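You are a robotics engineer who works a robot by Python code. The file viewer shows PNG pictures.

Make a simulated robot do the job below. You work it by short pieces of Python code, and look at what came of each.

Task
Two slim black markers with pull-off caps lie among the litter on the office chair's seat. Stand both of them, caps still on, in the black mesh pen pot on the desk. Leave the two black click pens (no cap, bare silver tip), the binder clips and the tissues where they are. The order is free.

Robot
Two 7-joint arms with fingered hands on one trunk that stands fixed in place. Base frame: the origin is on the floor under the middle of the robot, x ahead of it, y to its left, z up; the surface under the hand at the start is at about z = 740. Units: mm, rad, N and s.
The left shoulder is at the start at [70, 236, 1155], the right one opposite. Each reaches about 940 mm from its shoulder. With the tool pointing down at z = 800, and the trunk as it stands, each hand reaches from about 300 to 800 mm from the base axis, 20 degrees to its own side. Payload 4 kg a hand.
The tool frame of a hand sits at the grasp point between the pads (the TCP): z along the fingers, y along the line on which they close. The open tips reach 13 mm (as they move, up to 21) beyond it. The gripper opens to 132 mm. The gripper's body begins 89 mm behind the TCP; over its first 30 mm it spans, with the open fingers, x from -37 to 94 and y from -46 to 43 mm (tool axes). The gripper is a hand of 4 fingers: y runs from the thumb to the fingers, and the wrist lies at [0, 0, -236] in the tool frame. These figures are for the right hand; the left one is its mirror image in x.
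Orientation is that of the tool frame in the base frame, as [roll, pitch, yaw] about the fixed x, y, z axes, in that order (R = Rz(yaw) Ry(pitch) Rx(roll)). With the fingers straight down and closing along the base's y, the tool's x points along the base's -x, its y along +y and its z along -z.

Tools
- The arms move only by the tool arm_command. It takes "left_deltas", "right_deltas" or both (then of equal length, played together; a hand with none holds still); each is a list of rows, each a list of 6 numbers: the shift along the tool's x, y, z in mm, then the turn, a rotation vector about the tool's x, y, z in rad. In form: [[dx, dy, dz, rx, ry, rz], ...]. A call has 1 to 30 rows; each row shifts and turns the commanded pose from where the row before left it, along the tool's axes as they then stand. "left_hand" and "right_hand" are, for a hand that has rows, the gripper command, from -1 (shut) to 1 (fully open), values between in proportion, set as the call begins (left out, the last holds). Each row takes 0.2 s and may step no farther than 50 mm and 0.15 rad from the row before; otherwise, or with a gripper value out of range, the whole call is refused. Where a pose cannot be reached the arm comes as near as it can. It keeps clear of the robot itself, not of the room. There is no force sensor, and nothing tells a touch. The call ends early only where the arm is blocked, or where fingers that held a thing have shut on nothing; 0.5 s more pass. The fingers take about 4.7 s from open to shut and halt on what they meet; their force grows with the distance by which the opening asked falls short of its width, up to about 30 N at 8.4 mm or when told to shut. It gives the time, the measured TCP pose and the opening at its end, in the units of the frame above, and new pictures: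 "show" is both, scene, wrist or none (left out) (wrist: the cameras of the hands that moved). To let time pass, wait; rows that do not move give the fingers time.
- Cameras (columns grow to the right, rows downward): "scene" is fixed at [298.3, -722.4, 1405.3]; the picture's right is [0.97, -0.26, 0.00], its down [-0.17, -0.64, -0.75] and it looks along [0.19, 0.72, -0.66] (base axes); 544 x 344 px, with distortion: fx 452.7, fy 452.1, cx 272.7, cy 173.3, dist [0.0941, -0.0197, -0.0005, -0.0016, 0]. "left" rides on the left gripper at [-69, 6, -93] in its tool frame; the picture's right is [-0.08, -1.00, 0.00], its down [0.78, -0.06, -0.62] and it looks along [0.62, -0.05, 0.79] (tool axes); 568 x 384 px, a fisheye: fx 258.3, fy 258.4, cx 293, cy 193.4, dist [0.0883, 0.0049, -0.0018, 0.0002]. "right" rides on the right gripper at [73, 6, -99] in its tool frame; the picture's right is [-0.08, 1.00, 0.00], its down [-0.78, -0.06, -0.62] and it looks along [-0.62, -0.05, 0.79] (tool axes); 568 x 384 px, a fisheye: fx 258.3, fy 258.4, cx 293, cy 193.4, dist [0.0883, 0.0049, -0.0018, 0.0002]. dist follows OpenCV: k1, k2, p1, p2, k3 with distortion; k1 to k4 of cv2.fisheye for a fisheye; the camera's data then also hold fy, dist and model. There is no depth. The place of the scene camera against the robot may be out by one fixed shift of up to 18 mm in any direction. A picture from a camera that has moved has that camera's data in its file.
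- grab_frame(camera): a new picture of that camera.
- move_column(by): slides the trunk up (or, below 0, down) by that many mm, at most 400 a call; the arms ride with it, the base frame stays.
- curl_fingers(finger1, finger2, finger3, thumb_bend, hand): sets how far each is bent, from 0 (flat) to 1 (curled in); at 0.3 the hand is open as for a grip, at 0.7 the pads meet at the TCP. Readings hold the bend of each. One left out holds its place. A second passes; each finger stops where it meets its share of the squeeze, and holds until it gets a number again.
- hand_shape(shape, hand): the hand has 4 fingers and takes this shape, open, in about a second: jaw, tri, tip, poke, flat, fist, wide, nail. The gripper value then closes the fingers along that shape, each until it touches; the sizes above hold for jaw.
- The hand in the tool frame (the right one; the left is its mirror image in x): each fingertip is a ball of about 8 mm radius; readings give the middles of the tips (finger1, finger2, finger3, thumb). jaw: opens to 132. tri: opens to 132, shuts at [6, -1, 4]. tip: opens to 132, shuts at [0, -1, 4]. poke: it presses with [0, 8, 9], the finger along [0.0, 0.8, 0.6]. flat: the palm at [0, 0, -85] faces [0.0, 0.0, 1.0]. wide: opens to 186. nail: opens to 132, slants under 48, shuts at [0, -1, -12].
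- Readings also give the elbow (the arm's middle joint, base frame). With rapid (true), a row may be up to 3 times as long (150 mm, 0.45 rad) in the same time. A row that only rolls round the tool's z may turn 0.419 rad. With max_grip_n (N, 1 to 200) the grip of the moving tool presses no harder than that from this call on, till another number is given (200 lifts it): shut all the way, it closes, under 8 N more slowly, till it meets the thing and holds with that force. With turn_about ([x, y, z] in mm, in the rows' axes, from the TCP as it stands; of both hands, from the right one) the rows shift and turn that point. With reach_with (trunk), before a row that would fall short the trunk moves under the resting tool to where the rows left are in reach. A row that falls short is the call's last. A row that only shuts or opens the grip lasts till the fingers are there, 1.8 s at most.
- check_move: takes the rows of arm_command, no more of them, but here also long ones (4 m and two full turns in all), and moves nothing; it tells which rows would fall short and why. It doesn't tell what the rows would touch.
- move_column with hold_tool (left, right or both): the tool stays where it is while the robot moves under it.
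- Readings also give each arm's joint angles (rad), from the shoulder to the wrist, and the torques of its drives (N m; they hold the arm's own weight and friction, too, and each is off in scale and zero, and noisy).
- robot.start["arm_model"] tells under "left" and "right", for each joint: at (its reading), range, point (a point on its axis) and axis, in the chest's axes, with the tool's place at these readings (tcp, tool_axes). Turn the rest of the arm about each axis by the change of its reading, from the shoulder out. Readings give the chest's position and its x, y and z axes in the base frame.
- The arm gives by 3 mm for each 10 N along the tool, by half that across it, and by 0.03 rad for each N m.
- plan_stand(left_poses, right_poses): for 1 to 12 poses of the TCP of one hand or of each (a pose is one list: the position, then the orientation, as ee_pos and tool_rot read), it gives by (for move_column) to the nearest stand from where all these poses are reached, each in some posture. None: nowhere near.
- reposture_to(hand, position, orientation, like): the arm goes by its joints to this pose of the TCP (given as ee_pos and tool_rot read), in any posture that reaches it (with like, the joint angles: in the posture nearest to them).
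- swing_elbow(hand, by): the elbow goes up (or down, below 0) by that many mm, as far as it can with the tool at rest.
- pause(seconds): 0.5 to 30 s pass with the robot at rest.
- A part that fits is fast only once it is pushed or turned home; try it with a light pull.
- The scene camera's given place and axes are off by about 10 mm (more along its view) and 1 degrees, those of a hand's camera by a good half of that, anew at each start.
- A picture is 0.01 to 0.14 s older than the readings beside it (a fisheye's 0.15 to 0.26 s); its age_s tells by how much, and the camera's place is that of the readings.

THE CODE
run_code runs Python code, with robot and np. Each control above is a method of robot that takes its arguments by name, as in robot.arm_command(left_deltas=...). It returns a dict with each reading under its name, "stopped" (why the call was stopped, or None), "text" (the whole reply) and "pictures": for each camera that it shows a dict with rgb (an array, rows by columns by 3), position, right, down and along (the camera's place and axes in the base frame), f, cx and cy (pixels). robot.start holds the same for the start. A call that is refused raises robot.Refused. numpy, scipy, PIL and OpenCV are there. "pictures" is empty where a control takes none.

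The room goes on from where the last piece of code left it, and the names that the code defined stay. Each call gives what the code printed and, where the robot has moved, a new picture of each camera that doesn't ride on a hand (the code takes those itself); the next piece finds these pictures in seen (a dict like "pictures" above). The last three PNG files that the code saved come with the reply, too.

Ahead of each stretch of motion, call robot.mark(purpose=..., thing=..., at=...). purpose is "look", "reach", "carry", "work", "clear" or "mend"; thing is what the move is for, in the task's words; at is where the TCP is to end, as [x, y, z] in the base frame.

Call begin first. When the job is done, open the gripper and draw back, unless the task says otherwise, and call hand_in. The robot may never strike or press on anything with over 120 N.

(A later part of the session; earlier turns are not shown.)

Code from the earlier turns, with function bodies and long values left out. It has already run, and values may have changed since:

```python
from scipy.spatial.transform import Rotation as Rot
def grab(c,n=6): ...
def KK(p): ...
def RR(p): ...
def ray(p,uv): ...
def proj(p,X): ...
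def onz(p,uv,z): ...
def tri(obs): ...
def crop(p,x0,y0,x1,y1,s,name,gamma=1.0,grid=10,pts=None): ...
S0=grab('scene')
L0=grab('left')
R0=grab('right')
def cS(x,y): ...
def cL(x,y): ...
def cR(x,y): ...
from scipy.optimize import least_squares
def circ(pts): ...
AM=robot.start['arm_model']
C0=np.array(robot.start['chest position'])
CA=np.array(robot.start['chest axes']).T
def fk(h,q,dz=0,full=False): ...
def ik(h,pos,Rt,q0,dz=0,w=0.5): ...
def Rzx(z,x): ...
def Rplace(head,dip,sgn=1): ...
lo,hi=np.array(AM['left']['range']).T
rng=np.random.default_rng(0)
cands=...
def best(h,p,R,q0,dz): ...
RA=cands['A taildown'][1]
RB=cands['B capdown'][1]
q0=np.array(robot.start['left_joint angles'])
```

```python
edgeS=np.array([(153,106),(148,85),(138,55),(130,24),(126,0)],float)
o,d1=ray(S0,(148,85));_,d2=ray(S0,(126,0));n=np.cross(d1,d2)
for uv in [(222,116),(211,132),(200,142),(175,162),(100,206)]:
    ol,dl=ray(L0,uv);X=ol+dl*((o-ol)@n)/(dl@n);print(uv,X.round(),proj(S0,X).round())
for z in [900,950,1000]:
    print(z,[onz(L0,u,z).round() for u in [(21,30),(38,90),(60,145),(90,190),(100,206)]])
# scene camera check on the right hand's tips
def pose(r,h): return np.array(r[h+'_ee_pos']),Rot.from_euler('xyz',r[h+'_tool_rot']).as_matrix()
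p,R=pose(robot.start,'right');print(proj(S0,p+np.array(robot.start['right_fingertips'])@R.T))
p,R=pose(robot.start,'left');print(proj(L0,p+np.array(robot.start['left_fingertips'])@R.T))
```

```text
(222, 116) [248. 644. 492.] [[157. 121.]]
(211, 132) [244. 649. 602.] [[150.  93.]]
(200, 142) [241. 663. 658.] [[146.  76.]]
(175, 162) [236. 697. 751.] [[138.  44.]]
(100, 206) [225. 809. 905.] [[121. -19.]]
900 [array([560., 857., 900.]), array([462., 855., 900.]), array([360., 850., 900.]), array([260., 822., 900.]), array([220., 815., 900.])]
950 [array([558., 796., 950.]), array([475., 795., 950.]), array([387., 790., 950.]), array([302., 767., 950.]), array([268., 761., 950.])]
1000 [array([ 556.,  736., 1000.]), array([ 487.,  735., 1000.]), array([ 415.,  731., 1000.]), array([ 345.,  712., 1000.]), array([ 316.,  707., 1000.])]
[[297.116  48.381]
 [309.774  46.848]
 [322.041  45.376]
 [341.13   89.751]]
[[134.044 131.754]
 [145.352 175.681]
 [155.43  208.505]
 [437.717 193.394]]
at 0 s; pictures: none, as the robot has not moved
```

```python
def eul(R): return Rot.from_matrix(R).as_euler('xyz').tolist()
VL=[(L0,robot.start)]
q1,*_=best('left',[538,400,830],RA,[1.7,.9,-2.1,1.5,-1,0,-.3],0);print(q1,_)
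robot.mark(purpose='reach',thing='first black marker',at=[538,400,475])
r=robot.reposture_to(hand='left',position=[538,400,830],orientation=eul(RA),like=q1.tolist())
print(r['text'])
L1=grab('left');VL.append((L1,r))
crop(L1,0,0,568,384,2,'l.png',.8,50)
```

```text
[ 1.991  0.931 -2.251  1.617 -1.224  0.23  -0.144] [np.float64(0.01), np.float64(0.24), array([ 285.,  501., 1228.])]
t: 7.6
left_ee_pos: [538.5, 399.0, 829.8]
left_tool_rot: [3.137, -0.002, -0.785]
left_grip_width: 131.8
left_shape: jaw
left_bend: [0.3, 0.3, 0.3, 0.3]
left_fingertips: [[-23.3, 74.0, 5.3], [-0.1, 73.6, 4.1], [22.7, 74.7, 5.4], [0.3, -75.4, 4.3]]
left_joint angles: [1.951, 0.962, -2.175, 1.621, -1.272, 0.202, -0.161]
left_joint torques: [18.24, -4.0, 7.88, -2.34, -0.15, 0.07, -0.11]
left_elbow: [281.4, 508.8, 1221.0]
right_ee_pos: [551.7, -95.6, 1049.1]
right_tool_rot: [-3.139, -0.002, -3.141]
right_grip_width: 131.9
right_shape: jaw
right_bend: [0.3, 0.3, 0.3, 0.3]
right_fingertips: [[22.9, 74.0, 5.1], [-0.2, 74.0, 5.2], [-22.7, 73.7, 5.2], [-0.1, -75.7, 4.1]]
right_joint angles: [2.238, 0.293, -1.951, 1.508, -1.463, 0.641, 1.124]
right_joint torques: [19.98, 1.06, 6.35, -7.88, 0.27, -0.01, 0.33]
right_elbow: [344.5, -306.9, 1355.6]
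trunk travel left (down, up): [-634.0, 306.0]
chest position: [4.0, 1.8, 1154.2]
chest axes: [[1.0, 0.0, -0.0038], [0.0, 1.0, -0.0012], [0.0038, 0.0012, 1.0]]
at 8 s; pictures: scene, l.png
```

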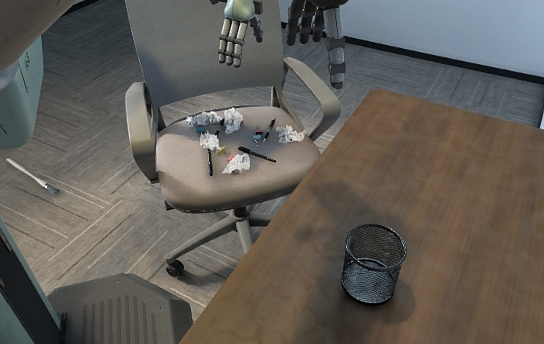

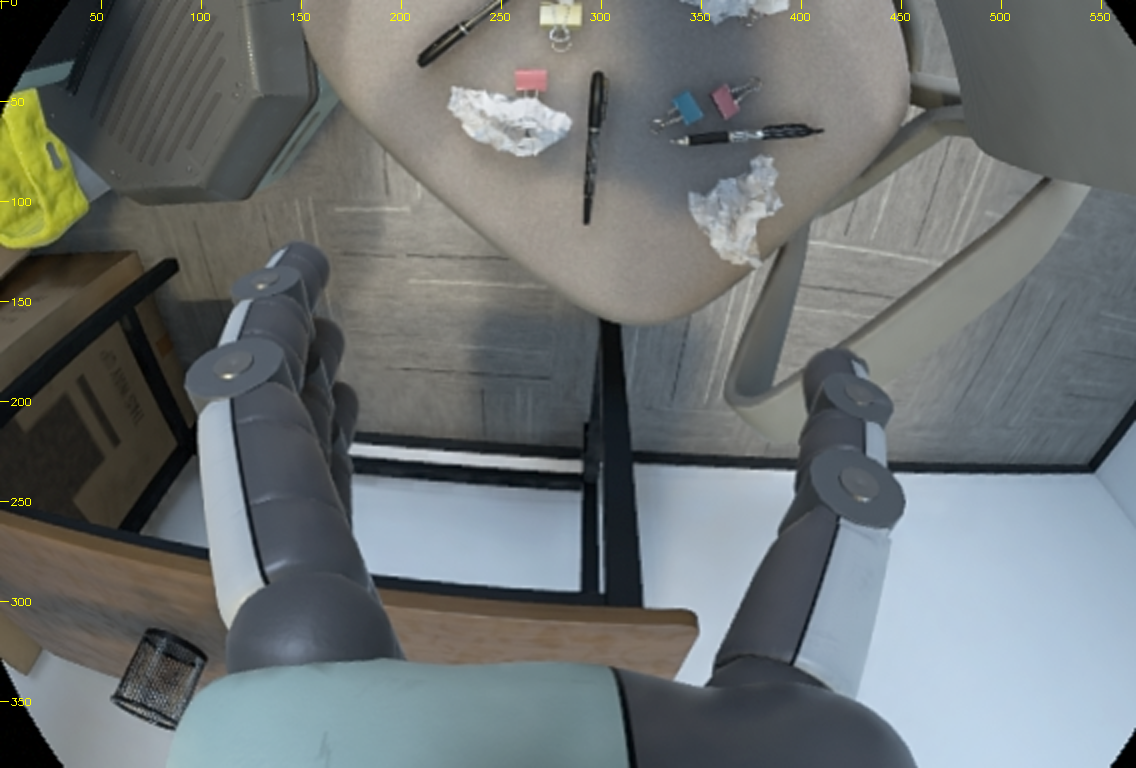

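```python
S1=grab('scene');r1=r
r=robot.move_column(by=-150);print(r['stopped'],r['left_ee_pos'],r['right_ee_pos'])
r=robot.hand_shape(shape='nail',hand='left');print(r['text'])
L2=grab('left');VL.append((L2,r));R2=grab('right');r2=r;S2=grab('scene')
crop(L2,0,0,568,384,2,'l.png',.8,50)
crop(L2,180,0,480,180,4,'l2.png',.8,20)
crop(L1,190,0,430,140,5,'l1.png',.8,20)
```

```text
None [537.4, 401.7, 680.3] [551.5, -95.0, 899.5]
t: 11.0
left_ee_pos: [537.1, 399.5, 679.9]
left_tool_rot: [3.137, -0.002, -0.785]
left_grip_width: 131.9
left_shape: nail
left_bend: [0.02, 0.3, 0.02, 0.28]
left_fingertips: [[-23.3, 100.7, -11.1], [-0.1, 73.6, 4.1], [22.8, 100.8, -10.5], [0.3, -75.4, 4.3]]
left_joint angles: [1.963, 0.958, -2.194, 1.623, -1.262, 0.209, -0.155]
left_joint torques: [17.76, -4.56, 7.74, -2.52, -0.07, 0.1, -0.12]
left_elbow: [281.3, 507.3, 1072.4]
right_ee_pos: [550.8, -94.5, 899.5]
right_tool_rot: [-3.139, -0.002, -3.141]
right_grip_width: 131.9
right_shape: jaw
right_bend: [0.3, 0.3, 0.3, 0.3]
right_fingertips: [[22.9, 74.0, 5.1], [-0.2, 74.0, 5.2], [-22.7, 73.7, 5.2], [-0.1, -75.7, 4.1]]
right_joint angles: [2.239, 0.293, -1.953, 1.506, -1.461, 0.642, 1.122]
right_joint torques: [20.56, 0.46, 6.25, -7.6, 0.21, -0.02, 0.24]
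right_elbow: [346.8, -305.5, 1205.7]
trunk travel left (down, up): [-484.0, 456.0]
chest position: [3.3, 0.8, 1004.5]
chest axes: [[1.0, 0.0, -0.0038], [0.0, 1.0, -0.0012], [0.0038, 0.0012, 1.0]]
at 11 s; pictures: scene, l.png, l2.png, l1.png
```

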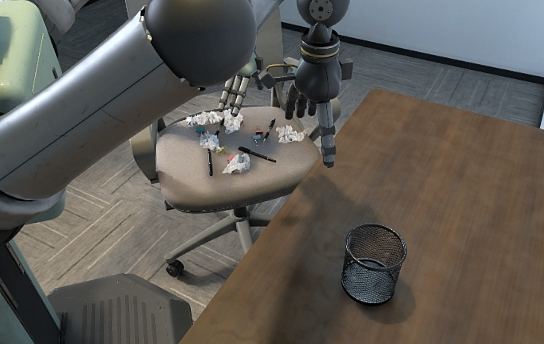

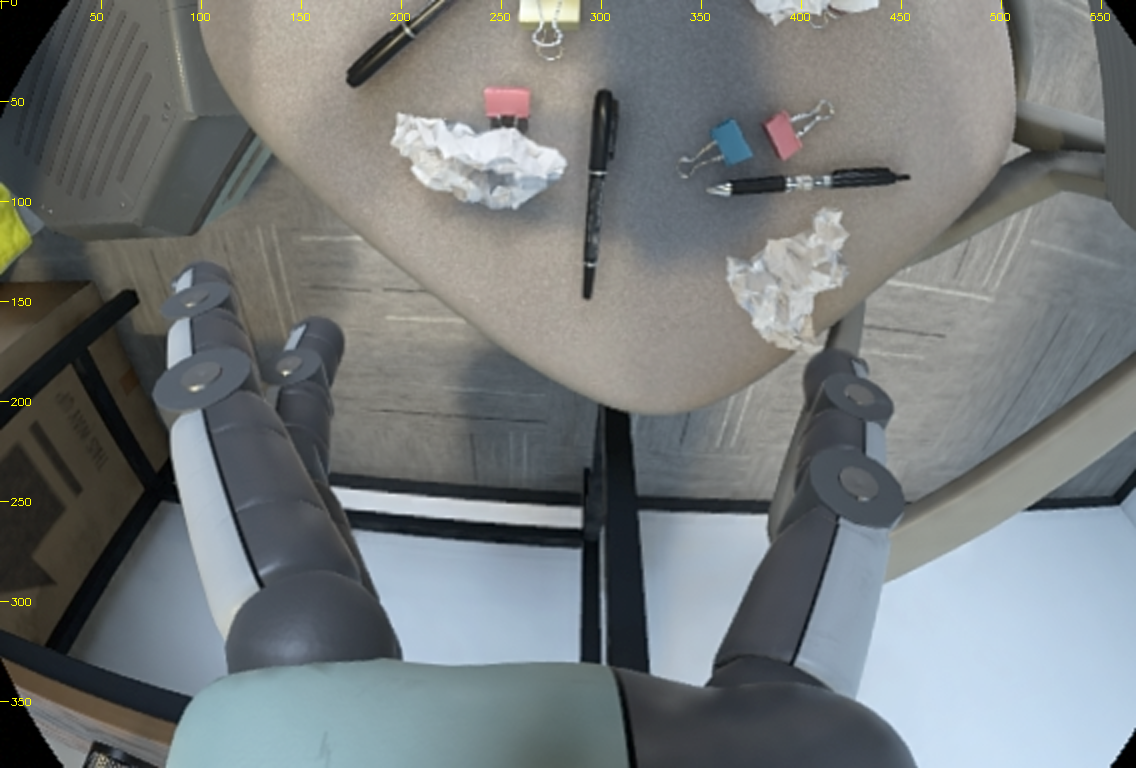

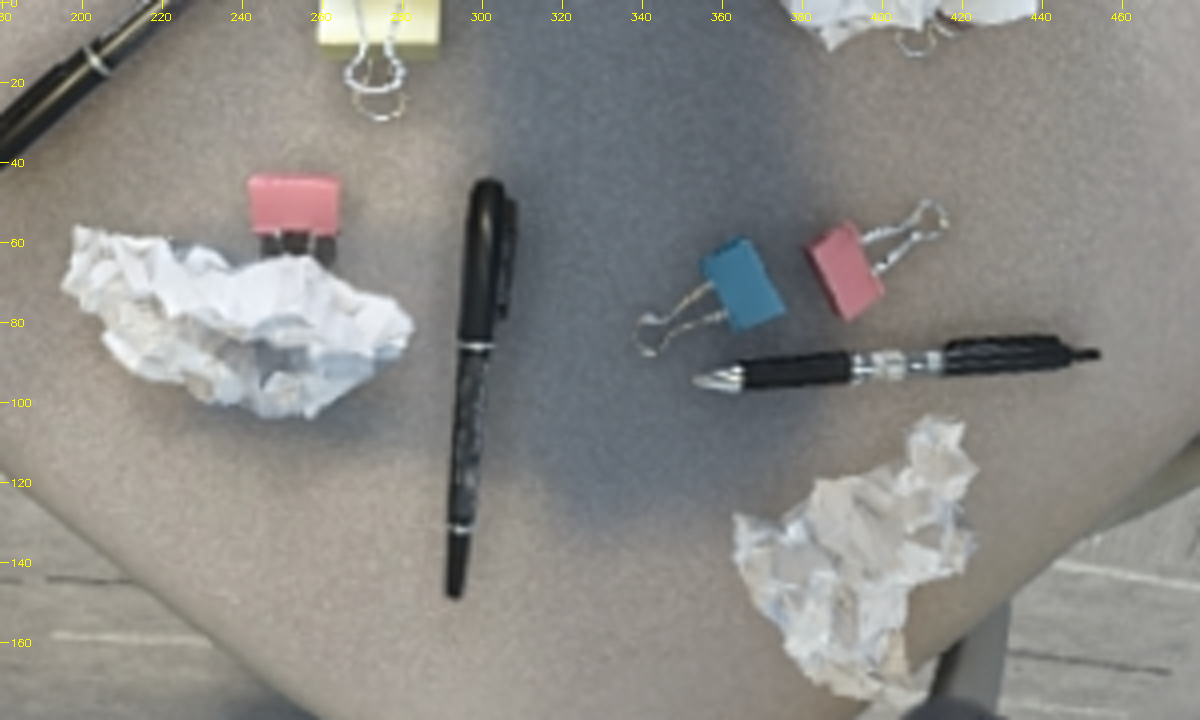

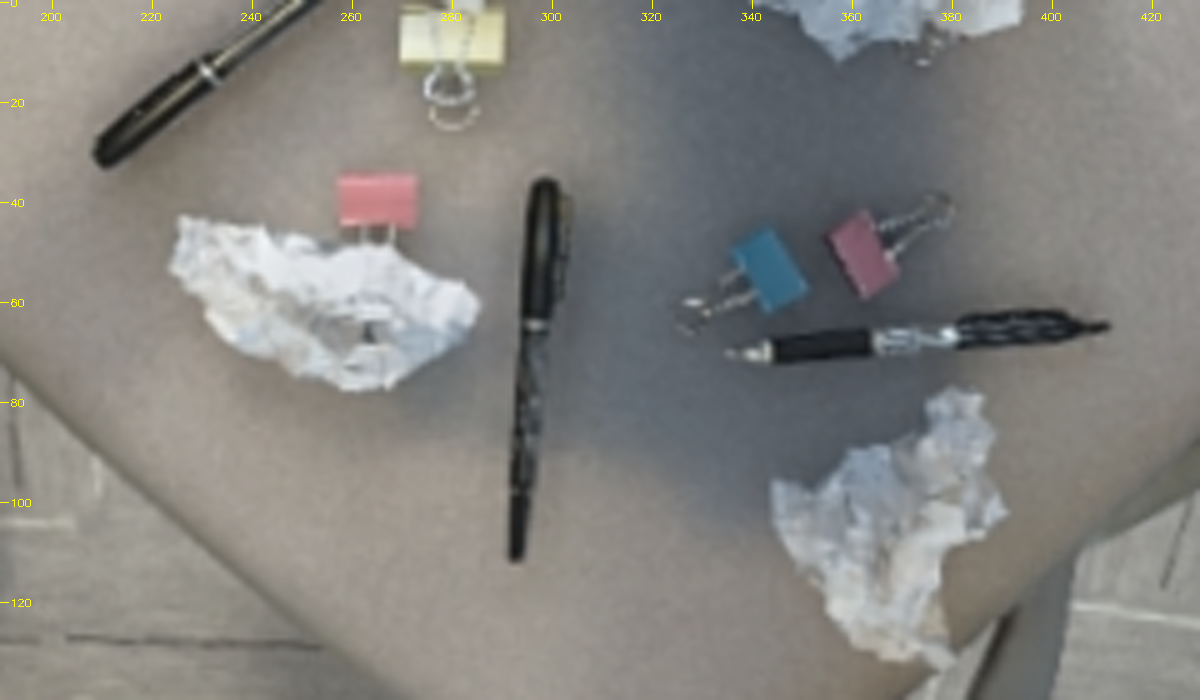

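```python
def c1(x,y): return (190+x/5-.5,y/5-.5)
def c2(x,y): return (180+x/4-.5,y/4-.5)
OB={ # name: {view index: uv}
'A_cap':{0:cL(757,265),1:c1(545,178),2:c2(489,179)},
'A_ring':{0:cL(864,177),1:c1(536,325),2:c2(476,346)},
'A_ring2':{0:cL(1004,59),1:c1(521,493),2:c2(460,528)},
'A_tail':{0:cL(1070,10),1:c1(516,562),2:c2(454,600)},
'B_cap':{0:cL(1024,591),1:c1(96,161),2:(348/2-.5,81/2-.5)},
'B_ring':{0:cL(891,567),1:c1(208,71),2:c2(96,63)},
'pink':{0:cL(882,368),1:c1(378,201),2:c2(295,204)},
'blue':{0:cL(654,54),1:c1(769,270),2:c2(743,284)},
'pentip':{1:c1(725,354),2:c2(692,380)},
'penend':{1:c1(1110,326),2:c2(1101,354)},
'pink2':{1:c1(864,254),2:c2(844,271)},
}
def adj(p,r,x,h='left'):
    pos,R=pose(r,h);q=dict(p);D=R@Rot.from_rotvec(x[3:6]).as_matrix()@R.T
    q['position']=p['position']+R@x[:3]
    for k in ['right','down','along']: q[k]=D@p[k]
    return q
TIPS=[]
def ba(tips=True,sig=.5):
    names=list(OB);X0=np.array([tri([(VL[i][0],u) for i,u in OB[n].items()])[0] for n in names]);nv=len(VL)
    def cams(x): return [adj(p,r,x[:6]+x[6+6*i:12+6*i]) for i,(p,r) in enumerate(VL)]
    def f(x):
        cs=cams(x);X=x[6+6*nv:].reshape(-1,3);e=[x[:3]/6,x[3:6]/.01,(x[6:6+6*nv].reshape(-1,6)/[.5,.5,.5,.002,.002,.002]).ravel()]
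        for n,Xi in zip(names,X):
            for i,u in OB[n].items(): e.append((proj(cs[i],Xi)[0]-u)/sig)
        if tips:
            for i,k,u in TIPS:
                p,r=VL[i];pos,R=pose(r,'left');e.append((proj(adj(p,r,x[:6]),pos+R@np.array(r['left_fingertips'][k]))[0]-u)/2)
        return np.concatenate(e)
    s=least_squares(f,np.r_[np.zeros(6+6*nv),X0.ravel()],x_scale='jac')
    cov=np.linalg.inv(s.jac.T@s.jac)
    print('cam',s.x[:6],'+-',np.sqrt(np.diag(cov))[:6],'cost',s.cost)
    W=dict(zip(names,s.x[6+6*nv:].reshape(-1,3)))
    for n in names: print(n,W[n].round(1))
    return s.x[:6],W
cx,W=ba()
for i in [1,2]:
    p,r=VL[i];pos,R=pose(r,'left');print(proj(adj(p,r,cx),pos+np.array(r['left_fingertips'])@R.T))
pos,R=pose(r2,'left');uv=proj(adj(L2,r2,cx),pos+np.array(r2['left_fingertips'])@R.T)
crop(L2,70,110,200,230,7,'a.png',.8,10,uv);crop(L2,370,150,480,250,7,'b.png',.8,10,uv)
```

```text
cam [-8.031  1.784 -0.002  0.006 -0.006 -0.   ] +- [3.394 3.392 6.    0.006 0.006 0.01 ] cost 6.035611353347992
A_cap [510.6 437.5 447.7]
A_ring [544.8 403.8 461.3]
A_ring2 [589.  359.9 456.7]
A_tail [608.4 340.6 456.2]
B_cap [401.4 330.5 452.5]
B_ring [410.4 379.9 461.6]
pink [478.6 390.4 451.7]
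blue [580.6 477.7 458.7]
pentip [593.9 448.3 463.3]
penend [672.  567.7 455.8]
pink2 [599.3 507.6 448.9]
[[135.956 147.092]
 [147.149 188.759]
 [156.915 219.546]
 [431.22  205.428]]
[[ 67.662 160.54 ]
 [144.808 185.527]
 [102.584 232.644]
 [430.289 202.713]]
at 11 s; pictures: a.png, b.png
```

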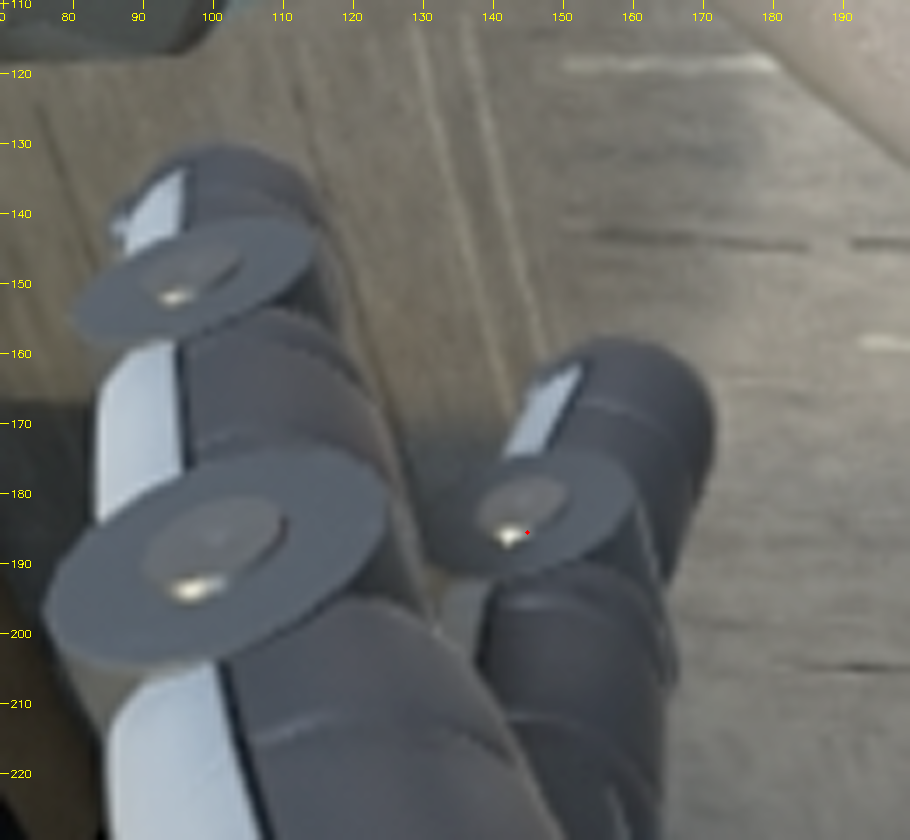

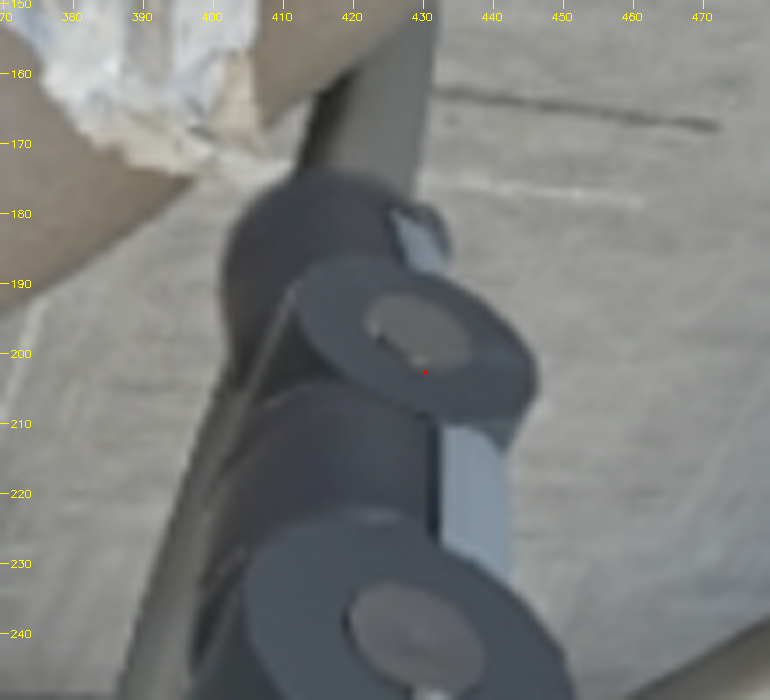

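```python
TIPS=[(1,0,(149.5,135)),(1,2,(167,203)),(2,1,(157.5,172)),(2,3,(416,188.5))]
cx,W=ba()
for i in [1,2]:
    p,r=VL[i];pos,R=pose(r,'left');print(proj(adj(p,r,cx),pos+np.array(r['left_fingertips'])@R.T))
for p,r in VL:
    pos,R=pose(r,'left');print(R.T@(p['position']-pos),RR(p)@R,p['age_s'])
g=robot.grab_frame(camera='left');print({k:v for k,v in g.items() if k not in('pictures','text')})
print('pot in L1',proj(L1,[[576,-309,835],[576,-309,740]]))
crop(L1,40,300,130,384,8,'a.png',.8,10)
crop(g['pictures']['left'],0,0,568,384,2,'l.png',.8,50)
crop(R2,0,0,568,384,2,'r.png',.8,50)
```

```text
cam [-10.313   1.021 -15.468   0.004  -0.003  -0.002] +- [1.067 1.297 1.088 0.003 0.003 0.007] cost 10.242725496325884
A_cap [510.1 438.3 463.1]
A_ring [544.4 404.7 476.6]
A_ring2 [588.6 360.9 472.7]
A_tail [608.  341.7 472.4]
B_cap [401.  331.  468.1]
B_ring [409.9 380.6 477.3]
pink [478.1 391.1 467. ]
blue [580.  478.7 474. ]
pentip [593.3 449.3 478.9]
penend [671.1 568.9 471. ]
pink2 [598.5 508.5 464.3]
[[150.019 135.586]
 [158.695 174.207]
 [166.268 203.751]
 [418.242 190.865]]
[[ 87.676 146.769]
 [156.627 171.228]
 [115.815 215.29 ]
 [417.292 188.281]]
[-70.61    6.107 -93.661] [[-0.075 -0.997 -0.003]
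 [ 0.785 -0.057 -0.616]
 [ 0.614 -0.048  0.788]] 0.176
[-69.606   4.149 -93.521] [[-0.078 -0.997 -0.   ]
 [ 0.786 -0.061 -0.616]
 [ 0.614 -0.048  0.788]] 0.195
[-68.049   3.021 -93.923] [[-0.078 -0.997  0.001]
 [ 0.785 -0.062 -0.616]
 [ 0.614 -0.048  0.788]] 0.187
{'stopped': None, 'taken': ''}
pot in L1 [[ 67.83  361.055]
 [ 83.917 325.389]]
at 11 s; pictures: a.png, l.png, r.png
```

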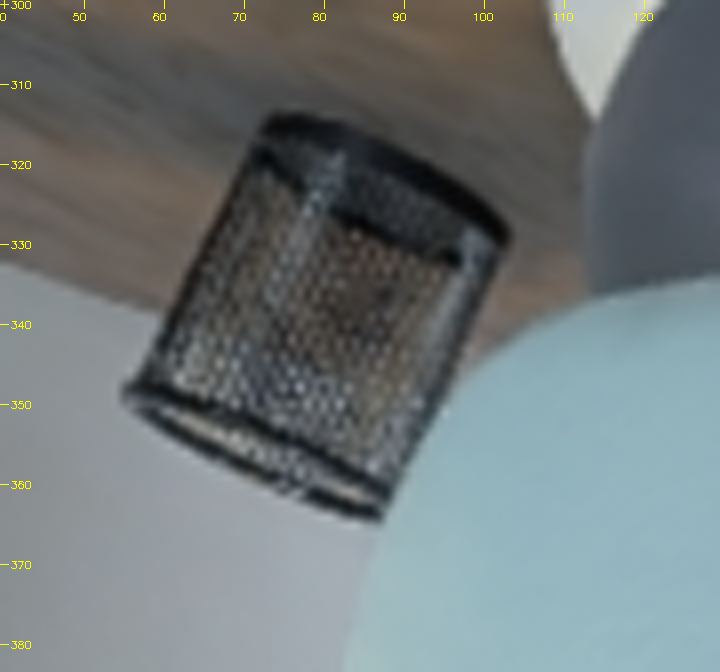

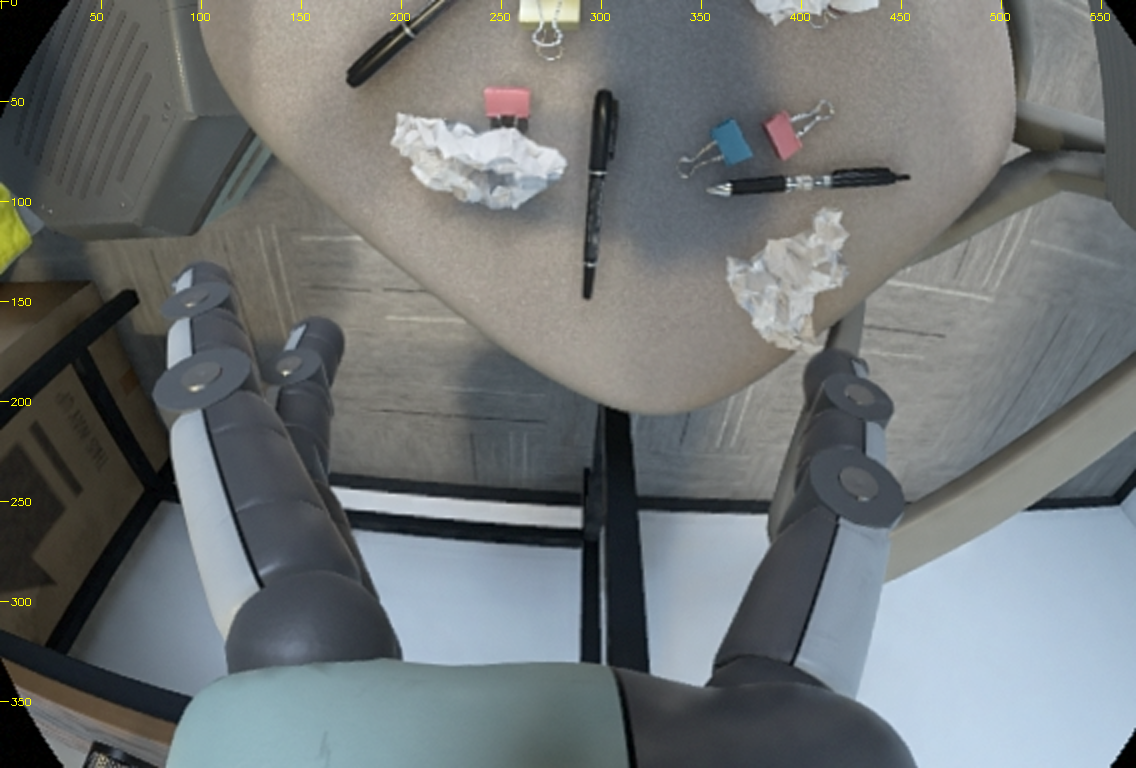

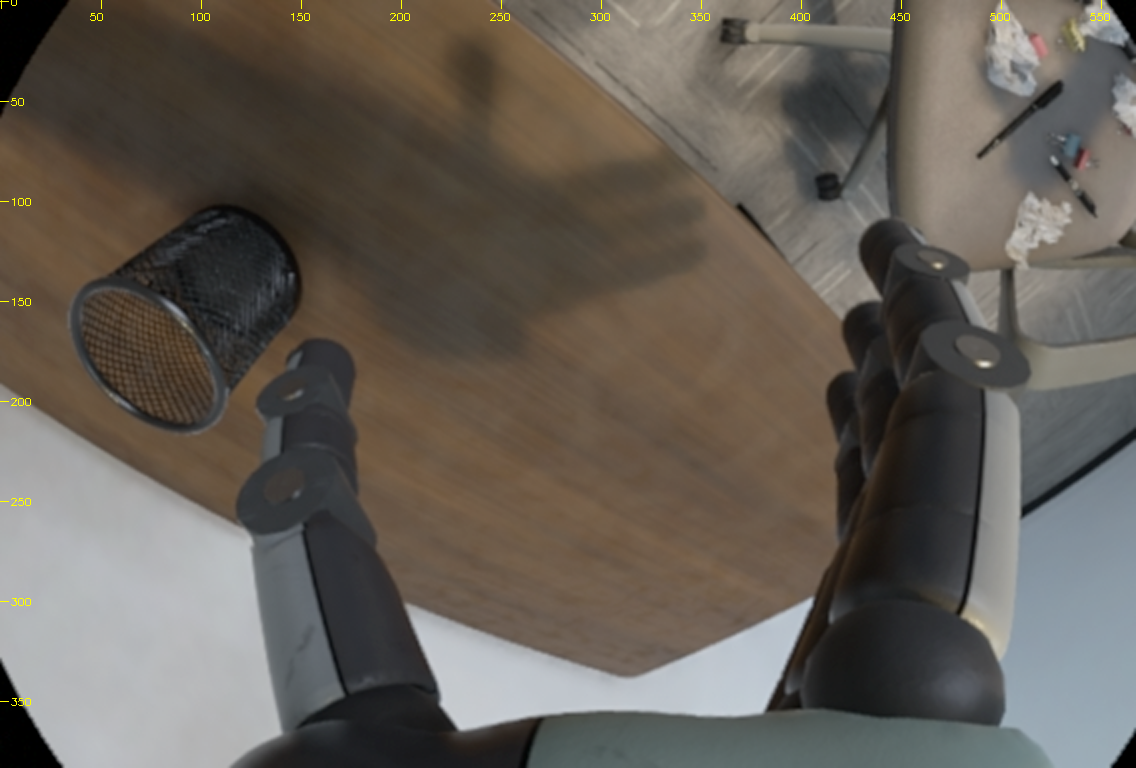

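```python
from scipy.spatial.transform import Slerp
CMD={'left':(np.array([538,400,680.]),RA.copy()),'right':(np.array([551.5,-95,899.4]),Rot.from_euler('xyz',[np.pi,0,np.pi]).as_matrix())}
def rows_from(h,poses):
    p,R=CMD[h];rows=[]
    for q,Q in poses:
        rows.append([*(R.T@(np.array(q)-p)).round(3).tolist(),*Rot.from_matrix(R.T@Q).as_rotvec().round(5).tolist()]);p,R=np.array(q,float),Q
    return rows
def ease(n): 
    t=np.arange(1,n+1)/n;return 3*t**2-2*t**3
def line(h,q,Q,n,hold=0):
    p,R=CMD[h];q=np.array(q,float);sl=Slerp([0,1],Rot.from_matrix([R,Q]))
    return [(p+(q-p)*s,sl(min(s,1)).as_matrix()) for s in ease(n)]+[(q,Q)]*hold
def go(left=None,right=None,**kw):
    a={}
    if left: a['left_deltas']=rows_from('left',left)
    if right: a['right_deltas']=rows_from('right',right)
    r=robot.arm_command(**a,**kw)
    if left: CMD['left']=(np.array(left[-1][0],float),left[-1][1])
    if right: CMD['right']=(np.array(right[-1][0],float),right[-1][1])
    print('stopped',r['stopped'],'t',r['t'],'cmd',CMD['left'][0],np.array(eul(CMD['left'][1])))
    for k in r:
        if k.startswith('left_') or (right and k.startswith('right_')) or k=='chest position': print(' ',k,r[k])
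    return r
pl=line('left',[570,377,545],RA,18,3);pr=line('right',[255,-400,905],CMD['right'][1],18,3)
print(robot.check_move(left_deltas=rows_from('left',pl),right_deltas=rows_from('right',pr))['text'])
q=np.array(r['right_joint angles'])
for p,R in pr[:18]: q,e=ik('right',p,R,q,-150)
print(q,e,[x.round() for x in fk('right',q,-150,True)[2]])
```

```text
right hand would fall short: row 12, 13, 14, 15, 16, 17, 18 (row 12: joint 1, 5 at its end (1 is at the shoulder); short by 14.0 mm and 0.0 rad; another posture of the arm reaches the last pose; with reach_with the robot looks for a place from which the rows are in reach)
left fingertips at the last pose, as now bent (base frame): [[482.0, 322.0, 556.0], [517.0, 325.0, 540.0], [515.0, 290.0, 556.0], [624.0, 431.0, 541.0]]
right fingertips at the last pose, as now bent (base frame): [[231.0, -327.0, 901.0], [254.0, -327.0, 901.0], [277.0, -327.0, 901.0], [254.0, -476.0, 902.0]]
[ 2.967  0.981 -2.555  2.453 -1.466  0.687  1.095] 99.57592970220426 [array([  70., -161., 1004.]), array([  70., -234., 1004.]), array([  80., -321., 1061.]), array([ 132., -513., 1204.]), array([ 295., -287., 1159.]), array([ 332., -317., 1096.]), array([ 326., -323., 1042.])]
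at 11 s; pictures: scene
```

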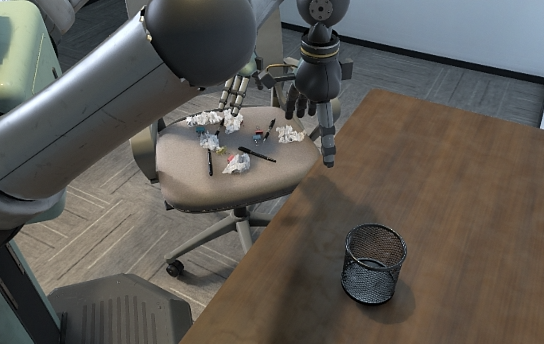

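```python
for tgt,hd,dip in [([390,-440,885],20,45),([380,-450,885],15,50),([400,-470,885],15,40)]:
    Rr=Rplace(hd,dip)
    pr=line('right',tgt,Rr,18,3)
    print(robot.check_move(left_deltas=rows_from('left',pl),right_deltas=rows_from('right',pr))['text'])
    q=np.array(r['right_joint angles'])
    for p,R in pr[:18]: q,e=ik('right',p,R,q,-150)
    pts=fk('right',q,-150,True)[2]
    print(q,e,pts[3].round(),pts[5].round(),proj(S0,[pts[3],pts[5],tgt]).round())
    print('min thumb-pot',min(np.linalg.norm((p+R@[0,-76,4]-[576,-309,0])[:2]) for p,R in pr))
```

```text
right hand would fall short: row 12, 13, 14, 15, 16, 17, 18 (row 12: joint 1, 5 at its end (1 is at the shoulder); short by 12.0 mm and 0.035 rad; another posture of the arm reaches the last pose; with reach_with the robot looks for a place from which the rows are in reach)
left fingertips at the last pose, as now bent (base frame): [[482.0, 322.0, 556.0], [517.0, 325.0, 540.0], [515.0, 290.0, 556.0], [624.0, 431.0, 541.0]]
right fingertips at the last pose, as now bent (base frame): [[351.0, -376.0, 866.0], [367.0, -370.0, 882.0], [382.0, -365.0, 899.0], [417.0, -510.0, 883.0]]
[ 1.339  2.197 -1.062  2.39  -0.86   0.326  0.14 ] 6.335725488393401e-05 [-103. -531. 1060.] [ 233. -497. 1052.] [[-491.  529.]
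 [ 127.  331.]
 [ 285.  329.]]
min thumb-pot 72.65065693121335
right hand would fall short: row 12, 13, 14, 15, 16, 17, 18 (row 12: joint 1, 5 at its end (1 is at the shoulder); short by 17.0 mm and 0.035 rad; another posture of the arm reaches the last pose; with reach_with the robot looks for a place from which the rows are in reach)
left fingertips at the last pose, as now bent (base frame): [[482.0, 322.0, 556.0], [517.0, 325.0, 540.0], [515.0, 290.0, 556.0], [624.0, 431.0, 541.0]]
right fingertips at the last pose, as now bent (base frame): [[346.0, -383.0, 867.0], [363.0, -379.0, 882.0], [380.0, -374.0, 897.0], [401.0, -523.0, 883.0]]
[ 1.953  2.008 -1.287  2.382 -1.422  0.248  0.205] 4.726611847804359e-05 [ -44. -562.  967.] [ 233. -489. 1066.] [[-279.  591.]
 [ 124.  314.]
 [ 280.  339.]]
min thumb-pot 77.02300777726398
right hand would fall short: row 12, 13, 14, 15, 16, 17, 18 (row 12: joint 1, 5 at its end (1 is at the shoulder); short by 24.0 mm and 0.052 rad; another posture of the arm reaches the last pose; with reach_with the robot looks for a place from which the rows are in reach)
left fingertips at the last pose, as now bent (base frame): [[482.0, 322.0, 556.0], [517.0, 325.0, 540.0], [515.0, 290.0, 556.0], [624.0, 431.0, 541.0]]
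right fingertips at the last pose, as now bent (base frame): [[369.0, -402.0, 865.0], [383.0, -399.0, 883.0], [397.0, -395.0, 900.0], [421.0, -543.0, 883.0]]
[ 2.139  2.126 -1.497  2.333 -1.3    0.186  0.045] 4.6284597701789313e-05 [ -63. -546.  921.] [ 225. -517. 1037.] [[-251.  585.]
 [ 121.  365.]
 [ 301.  350.]]
min thumb-pot 68.83344881781392
at 11 s; pictures: scene
```

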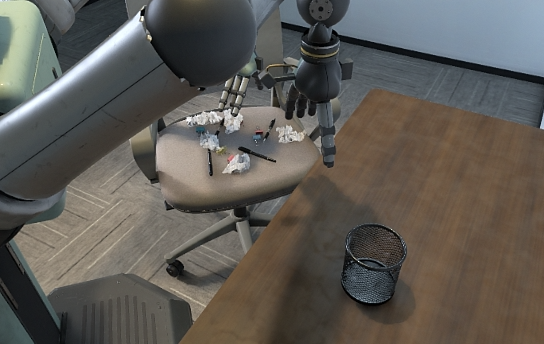

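```python
def bez(h,ctrl,Q,n,hold=0,rot=(0,1)):
    p,R=CMD[h];pts=np.array([p,*ctrl],float);sl=Slerp([0,1],Rot.from_matrix([R,Q]));out=[]
    for s in ease(n):
        a=pts.copy()
        while len(a)>1: a=a[:-1]*(1-s)+a[1:]*s
        out.append((a[0],sl(np.clip((s-rot[0])/(rot[1]-rot[0]),0,1)).as_matrix()))
    return out+[out[-1]]*hold
for ctrl,hd,dip,rot in [([[480,-250,960],[420,-480,900]],-10,45,(0,1)),([[480,-250,960],[420,-480,900]],10,20,(0,.8)),([[480,-250,960],[400,-470,900]],40,25,(0,.8)),([[460,-250,930],[370,-450,880]],55,40,(0,.8)),([[460,-250,930],[350,-440,870]],70,50,(0,.8)),([[480,-350,930],[320,-560,860]],-20,85,(0,1))]:
    Rr=Rplace(hd,dip)
    pr=bez('right',ctrl,Rr,18,3,rot)
    print(ctrl,hd,dip,robot.check_move(right_deltas=rows_from('right',pr))['text'].split('\n')[0])
    q=np.array(r['right_joint angles'])
    for p,R in pr[:18]: q,e=ik('right',p,R,q,-150)
    pts=fk('right',q,-150,True)[2]
    print('  ',q,round(e),pts[3].round(),pts[5].round(),proj(S0,[pts[3],pts[5],ctrl[-1]]).round().tolist())
    print('   min thumb-pot',min(np.linalg.norm((p+R@[0,-76,4]-[576,-309,835])) for p,R in pr))
```

```text
[[480, -250, 960], [420, -480, 900]] -10 45 right hand would fall short: row 12, 13, 14, 15, 16, 17, 18 (row 12: joint 1, 5 at its end (1 is at the shoulder); short by 8.0 mm and 0.017 rad; another posture of the arm reaches the last pose; with reach_with the robot looks for a place from which the rows are in reach)
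   [ 2.967  1.524 -2.509  2.311 -1.466 -0.279  0.912] 90 [ 101. -580. 1033.] [ 344. -405. 1059.] [[-85.0, 520.0], [236.0, 221.0], [320.0, 347.0]]
   min thumb-pot 118.20846079820686
[[480, -250, 960], [420, -480, 900]] 10 20 right hand would fall short: row 10, 11, 12, 13 (row 10: joint 4, 5 at its end (1 is at the shoulder); short by 33.0 mm and 0.122 rad; another posture of the arm reaches the last pose; with reach_with the robot looks for a place from which the rows are in reach)
   [ 2.821  2.459 -1.79   2.362 -1.466  0.004 -0.162] 0 [  -2. -477.  764.] [ 201. -519.  981.] [[-43.0, 506.0], [106.0, 406.0], [320.0, 347.0]]
   min thumb-pot 110.1457970156199
[[480, -250, 960], [400, -470, 900]] 40 25 every row is in reach
   [ 2.325  2.154 -1.702  2.013 -1.293  0.597 -0.528] 0 [ -48. -541.  887.] [ 236. -608. 1000.] [[-195.0, 577.0], [147.0, 509.0], [301.0, 344.0]]
   min thumb-pot 99.69601666296852
[[460, -250, 930], [370, -450, 880]] 55 40 every row is in reach
   [ 2.018  1.961 -1.511  1.967 -1.466  0.7   -0.731] 0 [ -24. -567.  961.] [ 266. -598. 1032.] [[-239.0, 592.0], [183.0, 465.0], [272.0, 343.0]]
   min thumb-pot 90.59893354498507
[[460, -250, 930], [350, -440, 870]] 70 50 every row is in reach
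   [ 1.314  1.874 -0.995  1.947 -1.466  0.807 -0.958] 0 [  -2. -573. 1040.] [ 298. -583. 1051.] [[-294.0, 568.0], [223.0, 416.0], [254.0, 344.0]]
   min thumb-pot 87.17376238243322
[[480, -350, 930], [320, -560, 860]] -20 85 right hand would fall short: row 11, 12, 13, 14, 15, 16, 17, 18 (row 11: joint 3, 5 at its end (1 is at the shoulder); short by 33.0 mm and 0.017 rad; another posture of the arm reaches the last pose; with reach_with the robot looks for a place from which the rows are in reach)
   [ 2.592  1.273 -2.566  1.699 -1.466  0.228  0.658] 166 [ 154. -561. 1091.] [ 443. -528. 1015.] [[-18.0, 425.0], [369.0, 327.0], [252.0, 464.0]]
   min thumb-pot 100.7079393447205
at 11 s; pictures: scene
```

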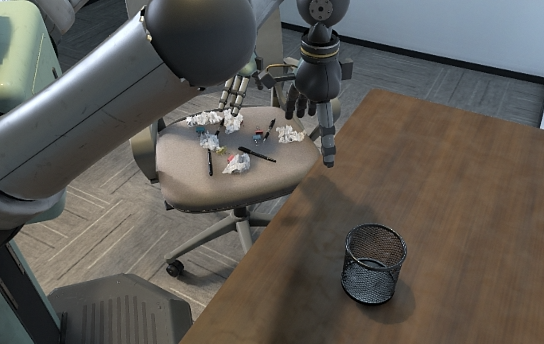

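```python
Rr=Rplace(55,40)
for c in [[440,-245,940],[450,-250,940],[460,-250,930]]:
    pr=bez('right',[c,[370,-450,880]],Rr,22,2,(0,.8))
    t=robot.check_move(right_deltas=rows_from('right',pr))['text'].split('\n')[0];mx=np.linalg.norm(np.array(rows_from('right',pr))[:,3:],axis=1).max();print(c,t,mx)
    if t.startswith('every'): break
assert t.startswith('every') and mx<.15
pl=line('left',[574,374,545],RA,20,4)
robot.mark(purpose='reach',thing='first black marker',at=[574,374,470])
r=go(pl,pr,left_hand=-0.64)
L3=grab('left');VL.append((L3,r));r3=r;R3=grab('right');S3=grab('scene')
crop(L3,0,0,568,384,2,'l.png',.8,50)
crop(L3,170,40,450,260,4,'l2.png',.8,20)
crop(R3,0,0,568,384,2,'r.png',.8,50)
```

```text
[440, -245, 940] every row is in reach 0.10827036020998544
stopped None t 16.5 cmd [574. 374. 545.] [ 3.142  0.    -0.785]
  left_ee_pos [573.6, 374.2, 543.5]
  left_tool_rot [3.137, 0.0, -0.785]
  left_grip_width 24.5
  left_shape nail
  left_bend [0.0, 0.68, 0.01, 0.52]
  left_fingertips [[-23.1, 103.1, -13.0], [-0.1, 20.4, -10.5], [22.1, 102.1, -11.2], [-0.1, -22.7, -11.5]]
  left_joint angles [1.635, 0.761, -2.201, 1.349, -1.004, 0.171, -0.162]
  left_joint torques [20.27, 0.16, 6.41, -2.67, -0.02, 0.13, -0.15]
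  left_elbow [339.0, 455.1, 1005.2]
  right_ee_pos [370.7, -452.0, 880.8]
  right_tool_rot [3.141, 0.875, -2.183]
  right_grip_width 131.9
  right_shape jaw
  right_bend [0.3, 0.3, 0.3, 0.3]
  right_fingertips [[22.9, 74.0, 5.1], [-0.2, 74.0, 5.2], [-22.7, 73.7, 5.2], [-0.1, -75.7, 4.1]]
  right_joint angles [1.819, 1.986, -1.389, 1.991, -1.358, 0.749, -0.707]
  right_joint torques [1.69, -4.61, 7.63, -3.54, 1.21, 0.46, 0.34]
  right_elbow [-40.4, -565.7, 980.1]
  chest position [1.3, -0.5, 1003.8]
at 17 s; pictures: scene, l.png, l2.png, r.png
```

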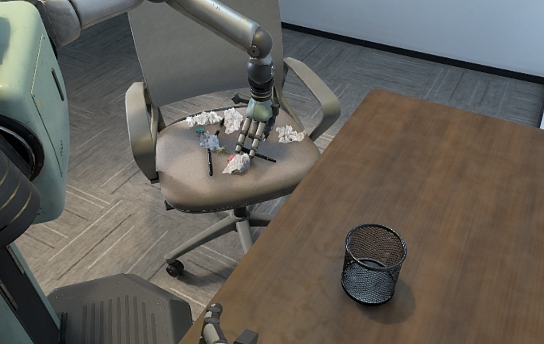

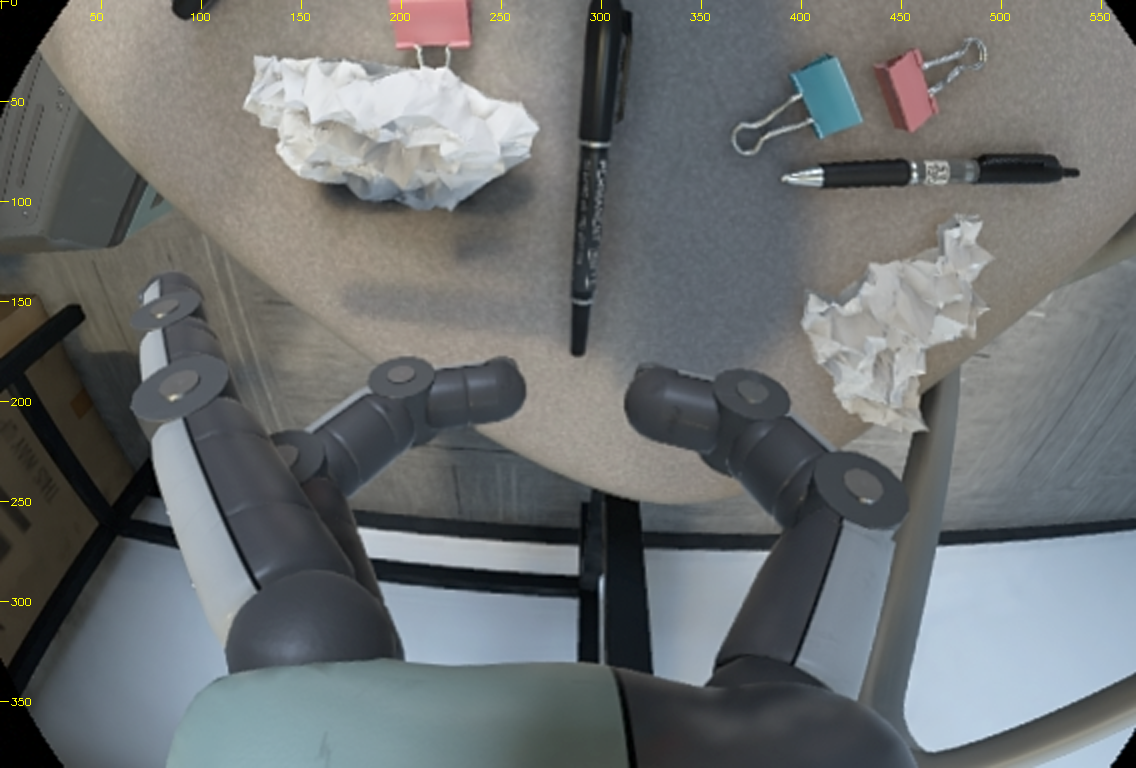

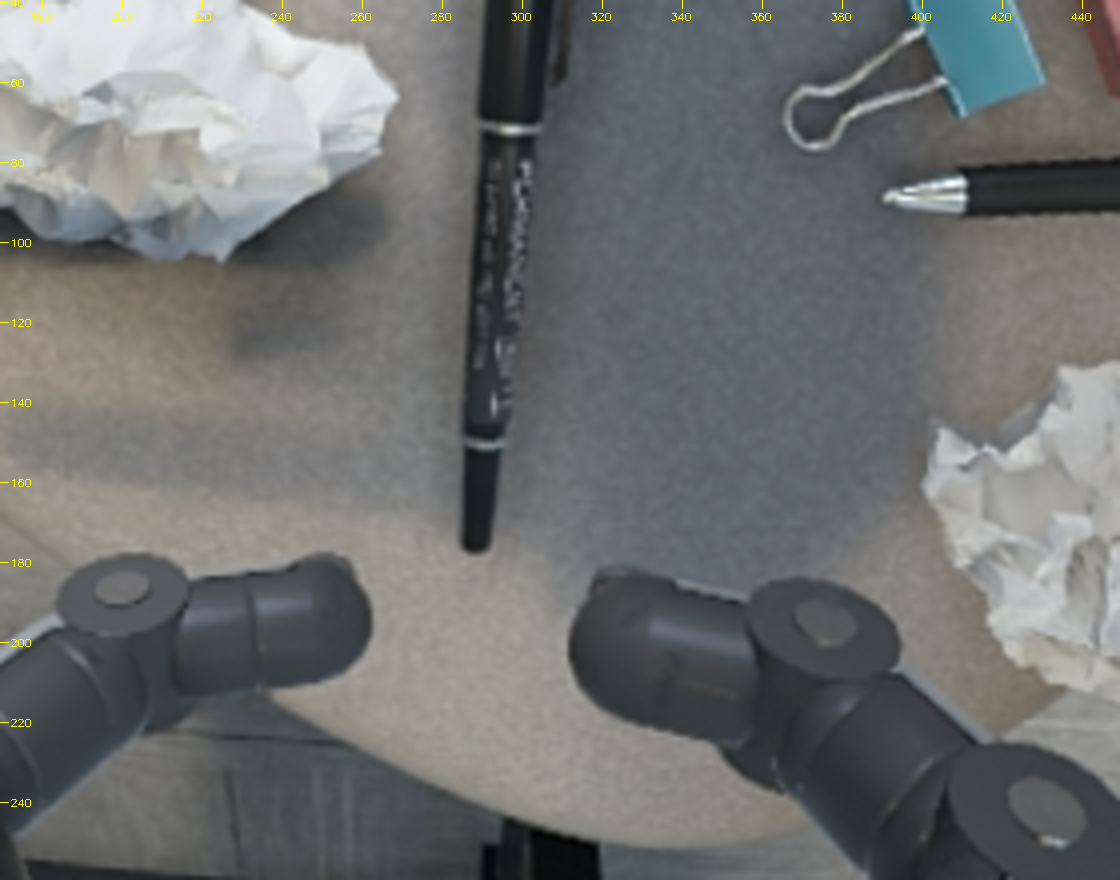

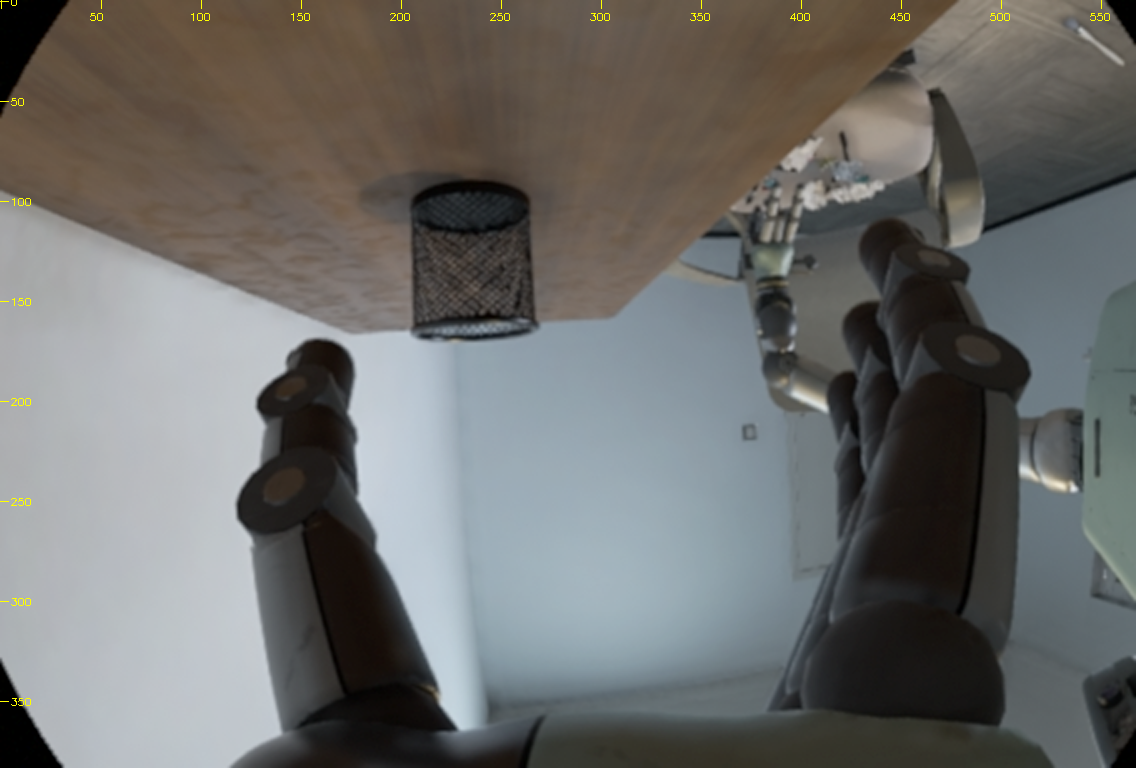

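```python
def c3(x,y): return (170+x/4-.5,40+y/4-.5)
def h2(x,y): return (x/2-.5,y/2-.5)
OB['A_ring'][3]=c3(510,129);OB['A_ring2'][3]=c3(483,444);OB['A_tail'][3]=c3(476,553)
OB['pentip'][3]=c3(883,199);OB['penend'][3]=h2(1080,173);OB['blue'][3]=h2(826,96)
OB['loop']={1:c1(691,316),2:c2(651,335),3:c3(814,118)}
OB['tisR']={1:c1(481,305),2:c2(414,326),3:c3(398,98)}
OB['tisL']={1:c1(180,216),2:c2(76,226),3:h2(255,56)}
OB['tis2']={1:c1(773,480),2:c2(735,513),3:c3(934,421)}
OB['bluec']={1:c1(808,290),2:c2(787,312),3:c3(1046,81)}
OB['pinkc']={1:c1(417,227),2:c2(339,233),3:h2(471,46)}
TIPS+=[(3,1,c3(311,621)),(3,3,c3(642,645)),(3,0,h2(171,304))]
OB.pop('A_cap');OB.pop('B_cap');OB.pop('pink2');OB.pop('pink')
cx,W=ba()
for i in range(4):
    c=adj(*VL[i],cx);print(i,{n:(proj(c,W[n])[0]-OB[n][i]).round(1).tolist() for n in OB if i in OB[n]})
pos,R=pose(r3,'left');print(proj(adj(L3,r3,cx),pos+np.array(r3['left_fingertips'])@R.T),TIPS[-3:])
print(R.T@(L3['position']-pos))
for n in ['A_ring','A_ring2','A_tail']: print(n,R.T@(W[n]-pos))
crop(L3,250,130,370,230,9,'a.png',.7,10)
```

```text
cam [-11.318  -0.693 -16.311   0.001  -0.003   0.001] +- [0.803 0.849 0.786 0.002 0.002 0.006] cost 14.388309575647193
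A_ring [544.6 405.3 471.5]
A_ring2 [588.7 361.2 470.5]
A_tail [608.7 341.6 468.6]
B_ring [409.1 382.1 477.9]
blue [580.9 480.2 468.2]
pentip [594.7 450.1 473.9]
penend [671.4 569.9 470.3]
loop [577.9 448.6 465. ]
tisR [528.1 394.4 469.4]
tisL [434.3 338.6 464.3]
tis2 [643.4 436.2 470.3]
bluec [594.6 486.4 472.9]
pinkc [492.4 396.5 468.4]
0 {'A_ring': [-0.1, 0.1], 'A_ring2': [0.1, 0.4], 'A_tail': [-0.2, 0.0], 'B_ring': [0.2, 0.0], 'blue': [-0.4, 0.0]}
1 {'A_ring': [0.5, -0.2], 'A_ring2': [0.6, 0.0], 'A_tail': [0.6, 0.1], 'B_ring': [0.7, 0.3], 'blue': [0.6, -0.4], 'pentip': [0.8, 0.1], 'penend': [0.5, 0.1], 'loop': [0.5, -0.1], 'tisR': [0.5, 0.5], 'tisL': [0.7, -0.1], 'tis2': [0.5, -0.2], 'bluec': [0.8, 0.1], 'pinkc': [0.4, -0.3]}
2 {'A_ring': [-0.3, -0.6], 'A_ring2': [-0.4, -0.4], 'A_tail': [-0.3, -0.6], 'B_ring': [-0.6, -0.8], 'blue': [-0.7, -0.5], 'pentip': [-0.7, -0.2], 'penend': [-0.3, -0.4], 'loop': [-0.3, -0.4], 'tisR': [-0.4, -0.4], 'tisL': [-0.5, -0.6], 'tis2': [-0.3, -0.3], 'bluec': [-0.7, -0.9], 'pinkc': [-0.3, -0.4]}
3 {'A_ring': [-0.1, 0.7], 'A_ring2': [-0.0, 0.4], 'A_tail': [-0.2, 0.5], 'blue': [-0.0, 0.7], 'pentip': [-0.0, 0.4], 'penend': [-0.1, 0.4], 'loop': [-0.1, 0.5], 'tisR': [-0.0, 0.3], 'tisL': [-0.0, 0.6], 'tis2': [-0.2, 0.4], 'bluec': [-0.0, 0.7], 'pinkc': [-0.1, 0.6]}
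[[ 84.697 150.257]
 [247.012 193.685]
 [115.451 215.399]
 [333.624 200.131]] [(3, 1, (247.25, 194.75)), (3, 3, (330.0, 200.75)), (3, 0, (85.0, 151.5))]
[-68.167   4.506 -94.08 ]
A_ring [-42.525  -1.838  71.966]
A_ring2 [19.876 -1.786 73.028]
A_tail [47.86  -2.067 74.869]
at 17 s; pictures: a.png
```

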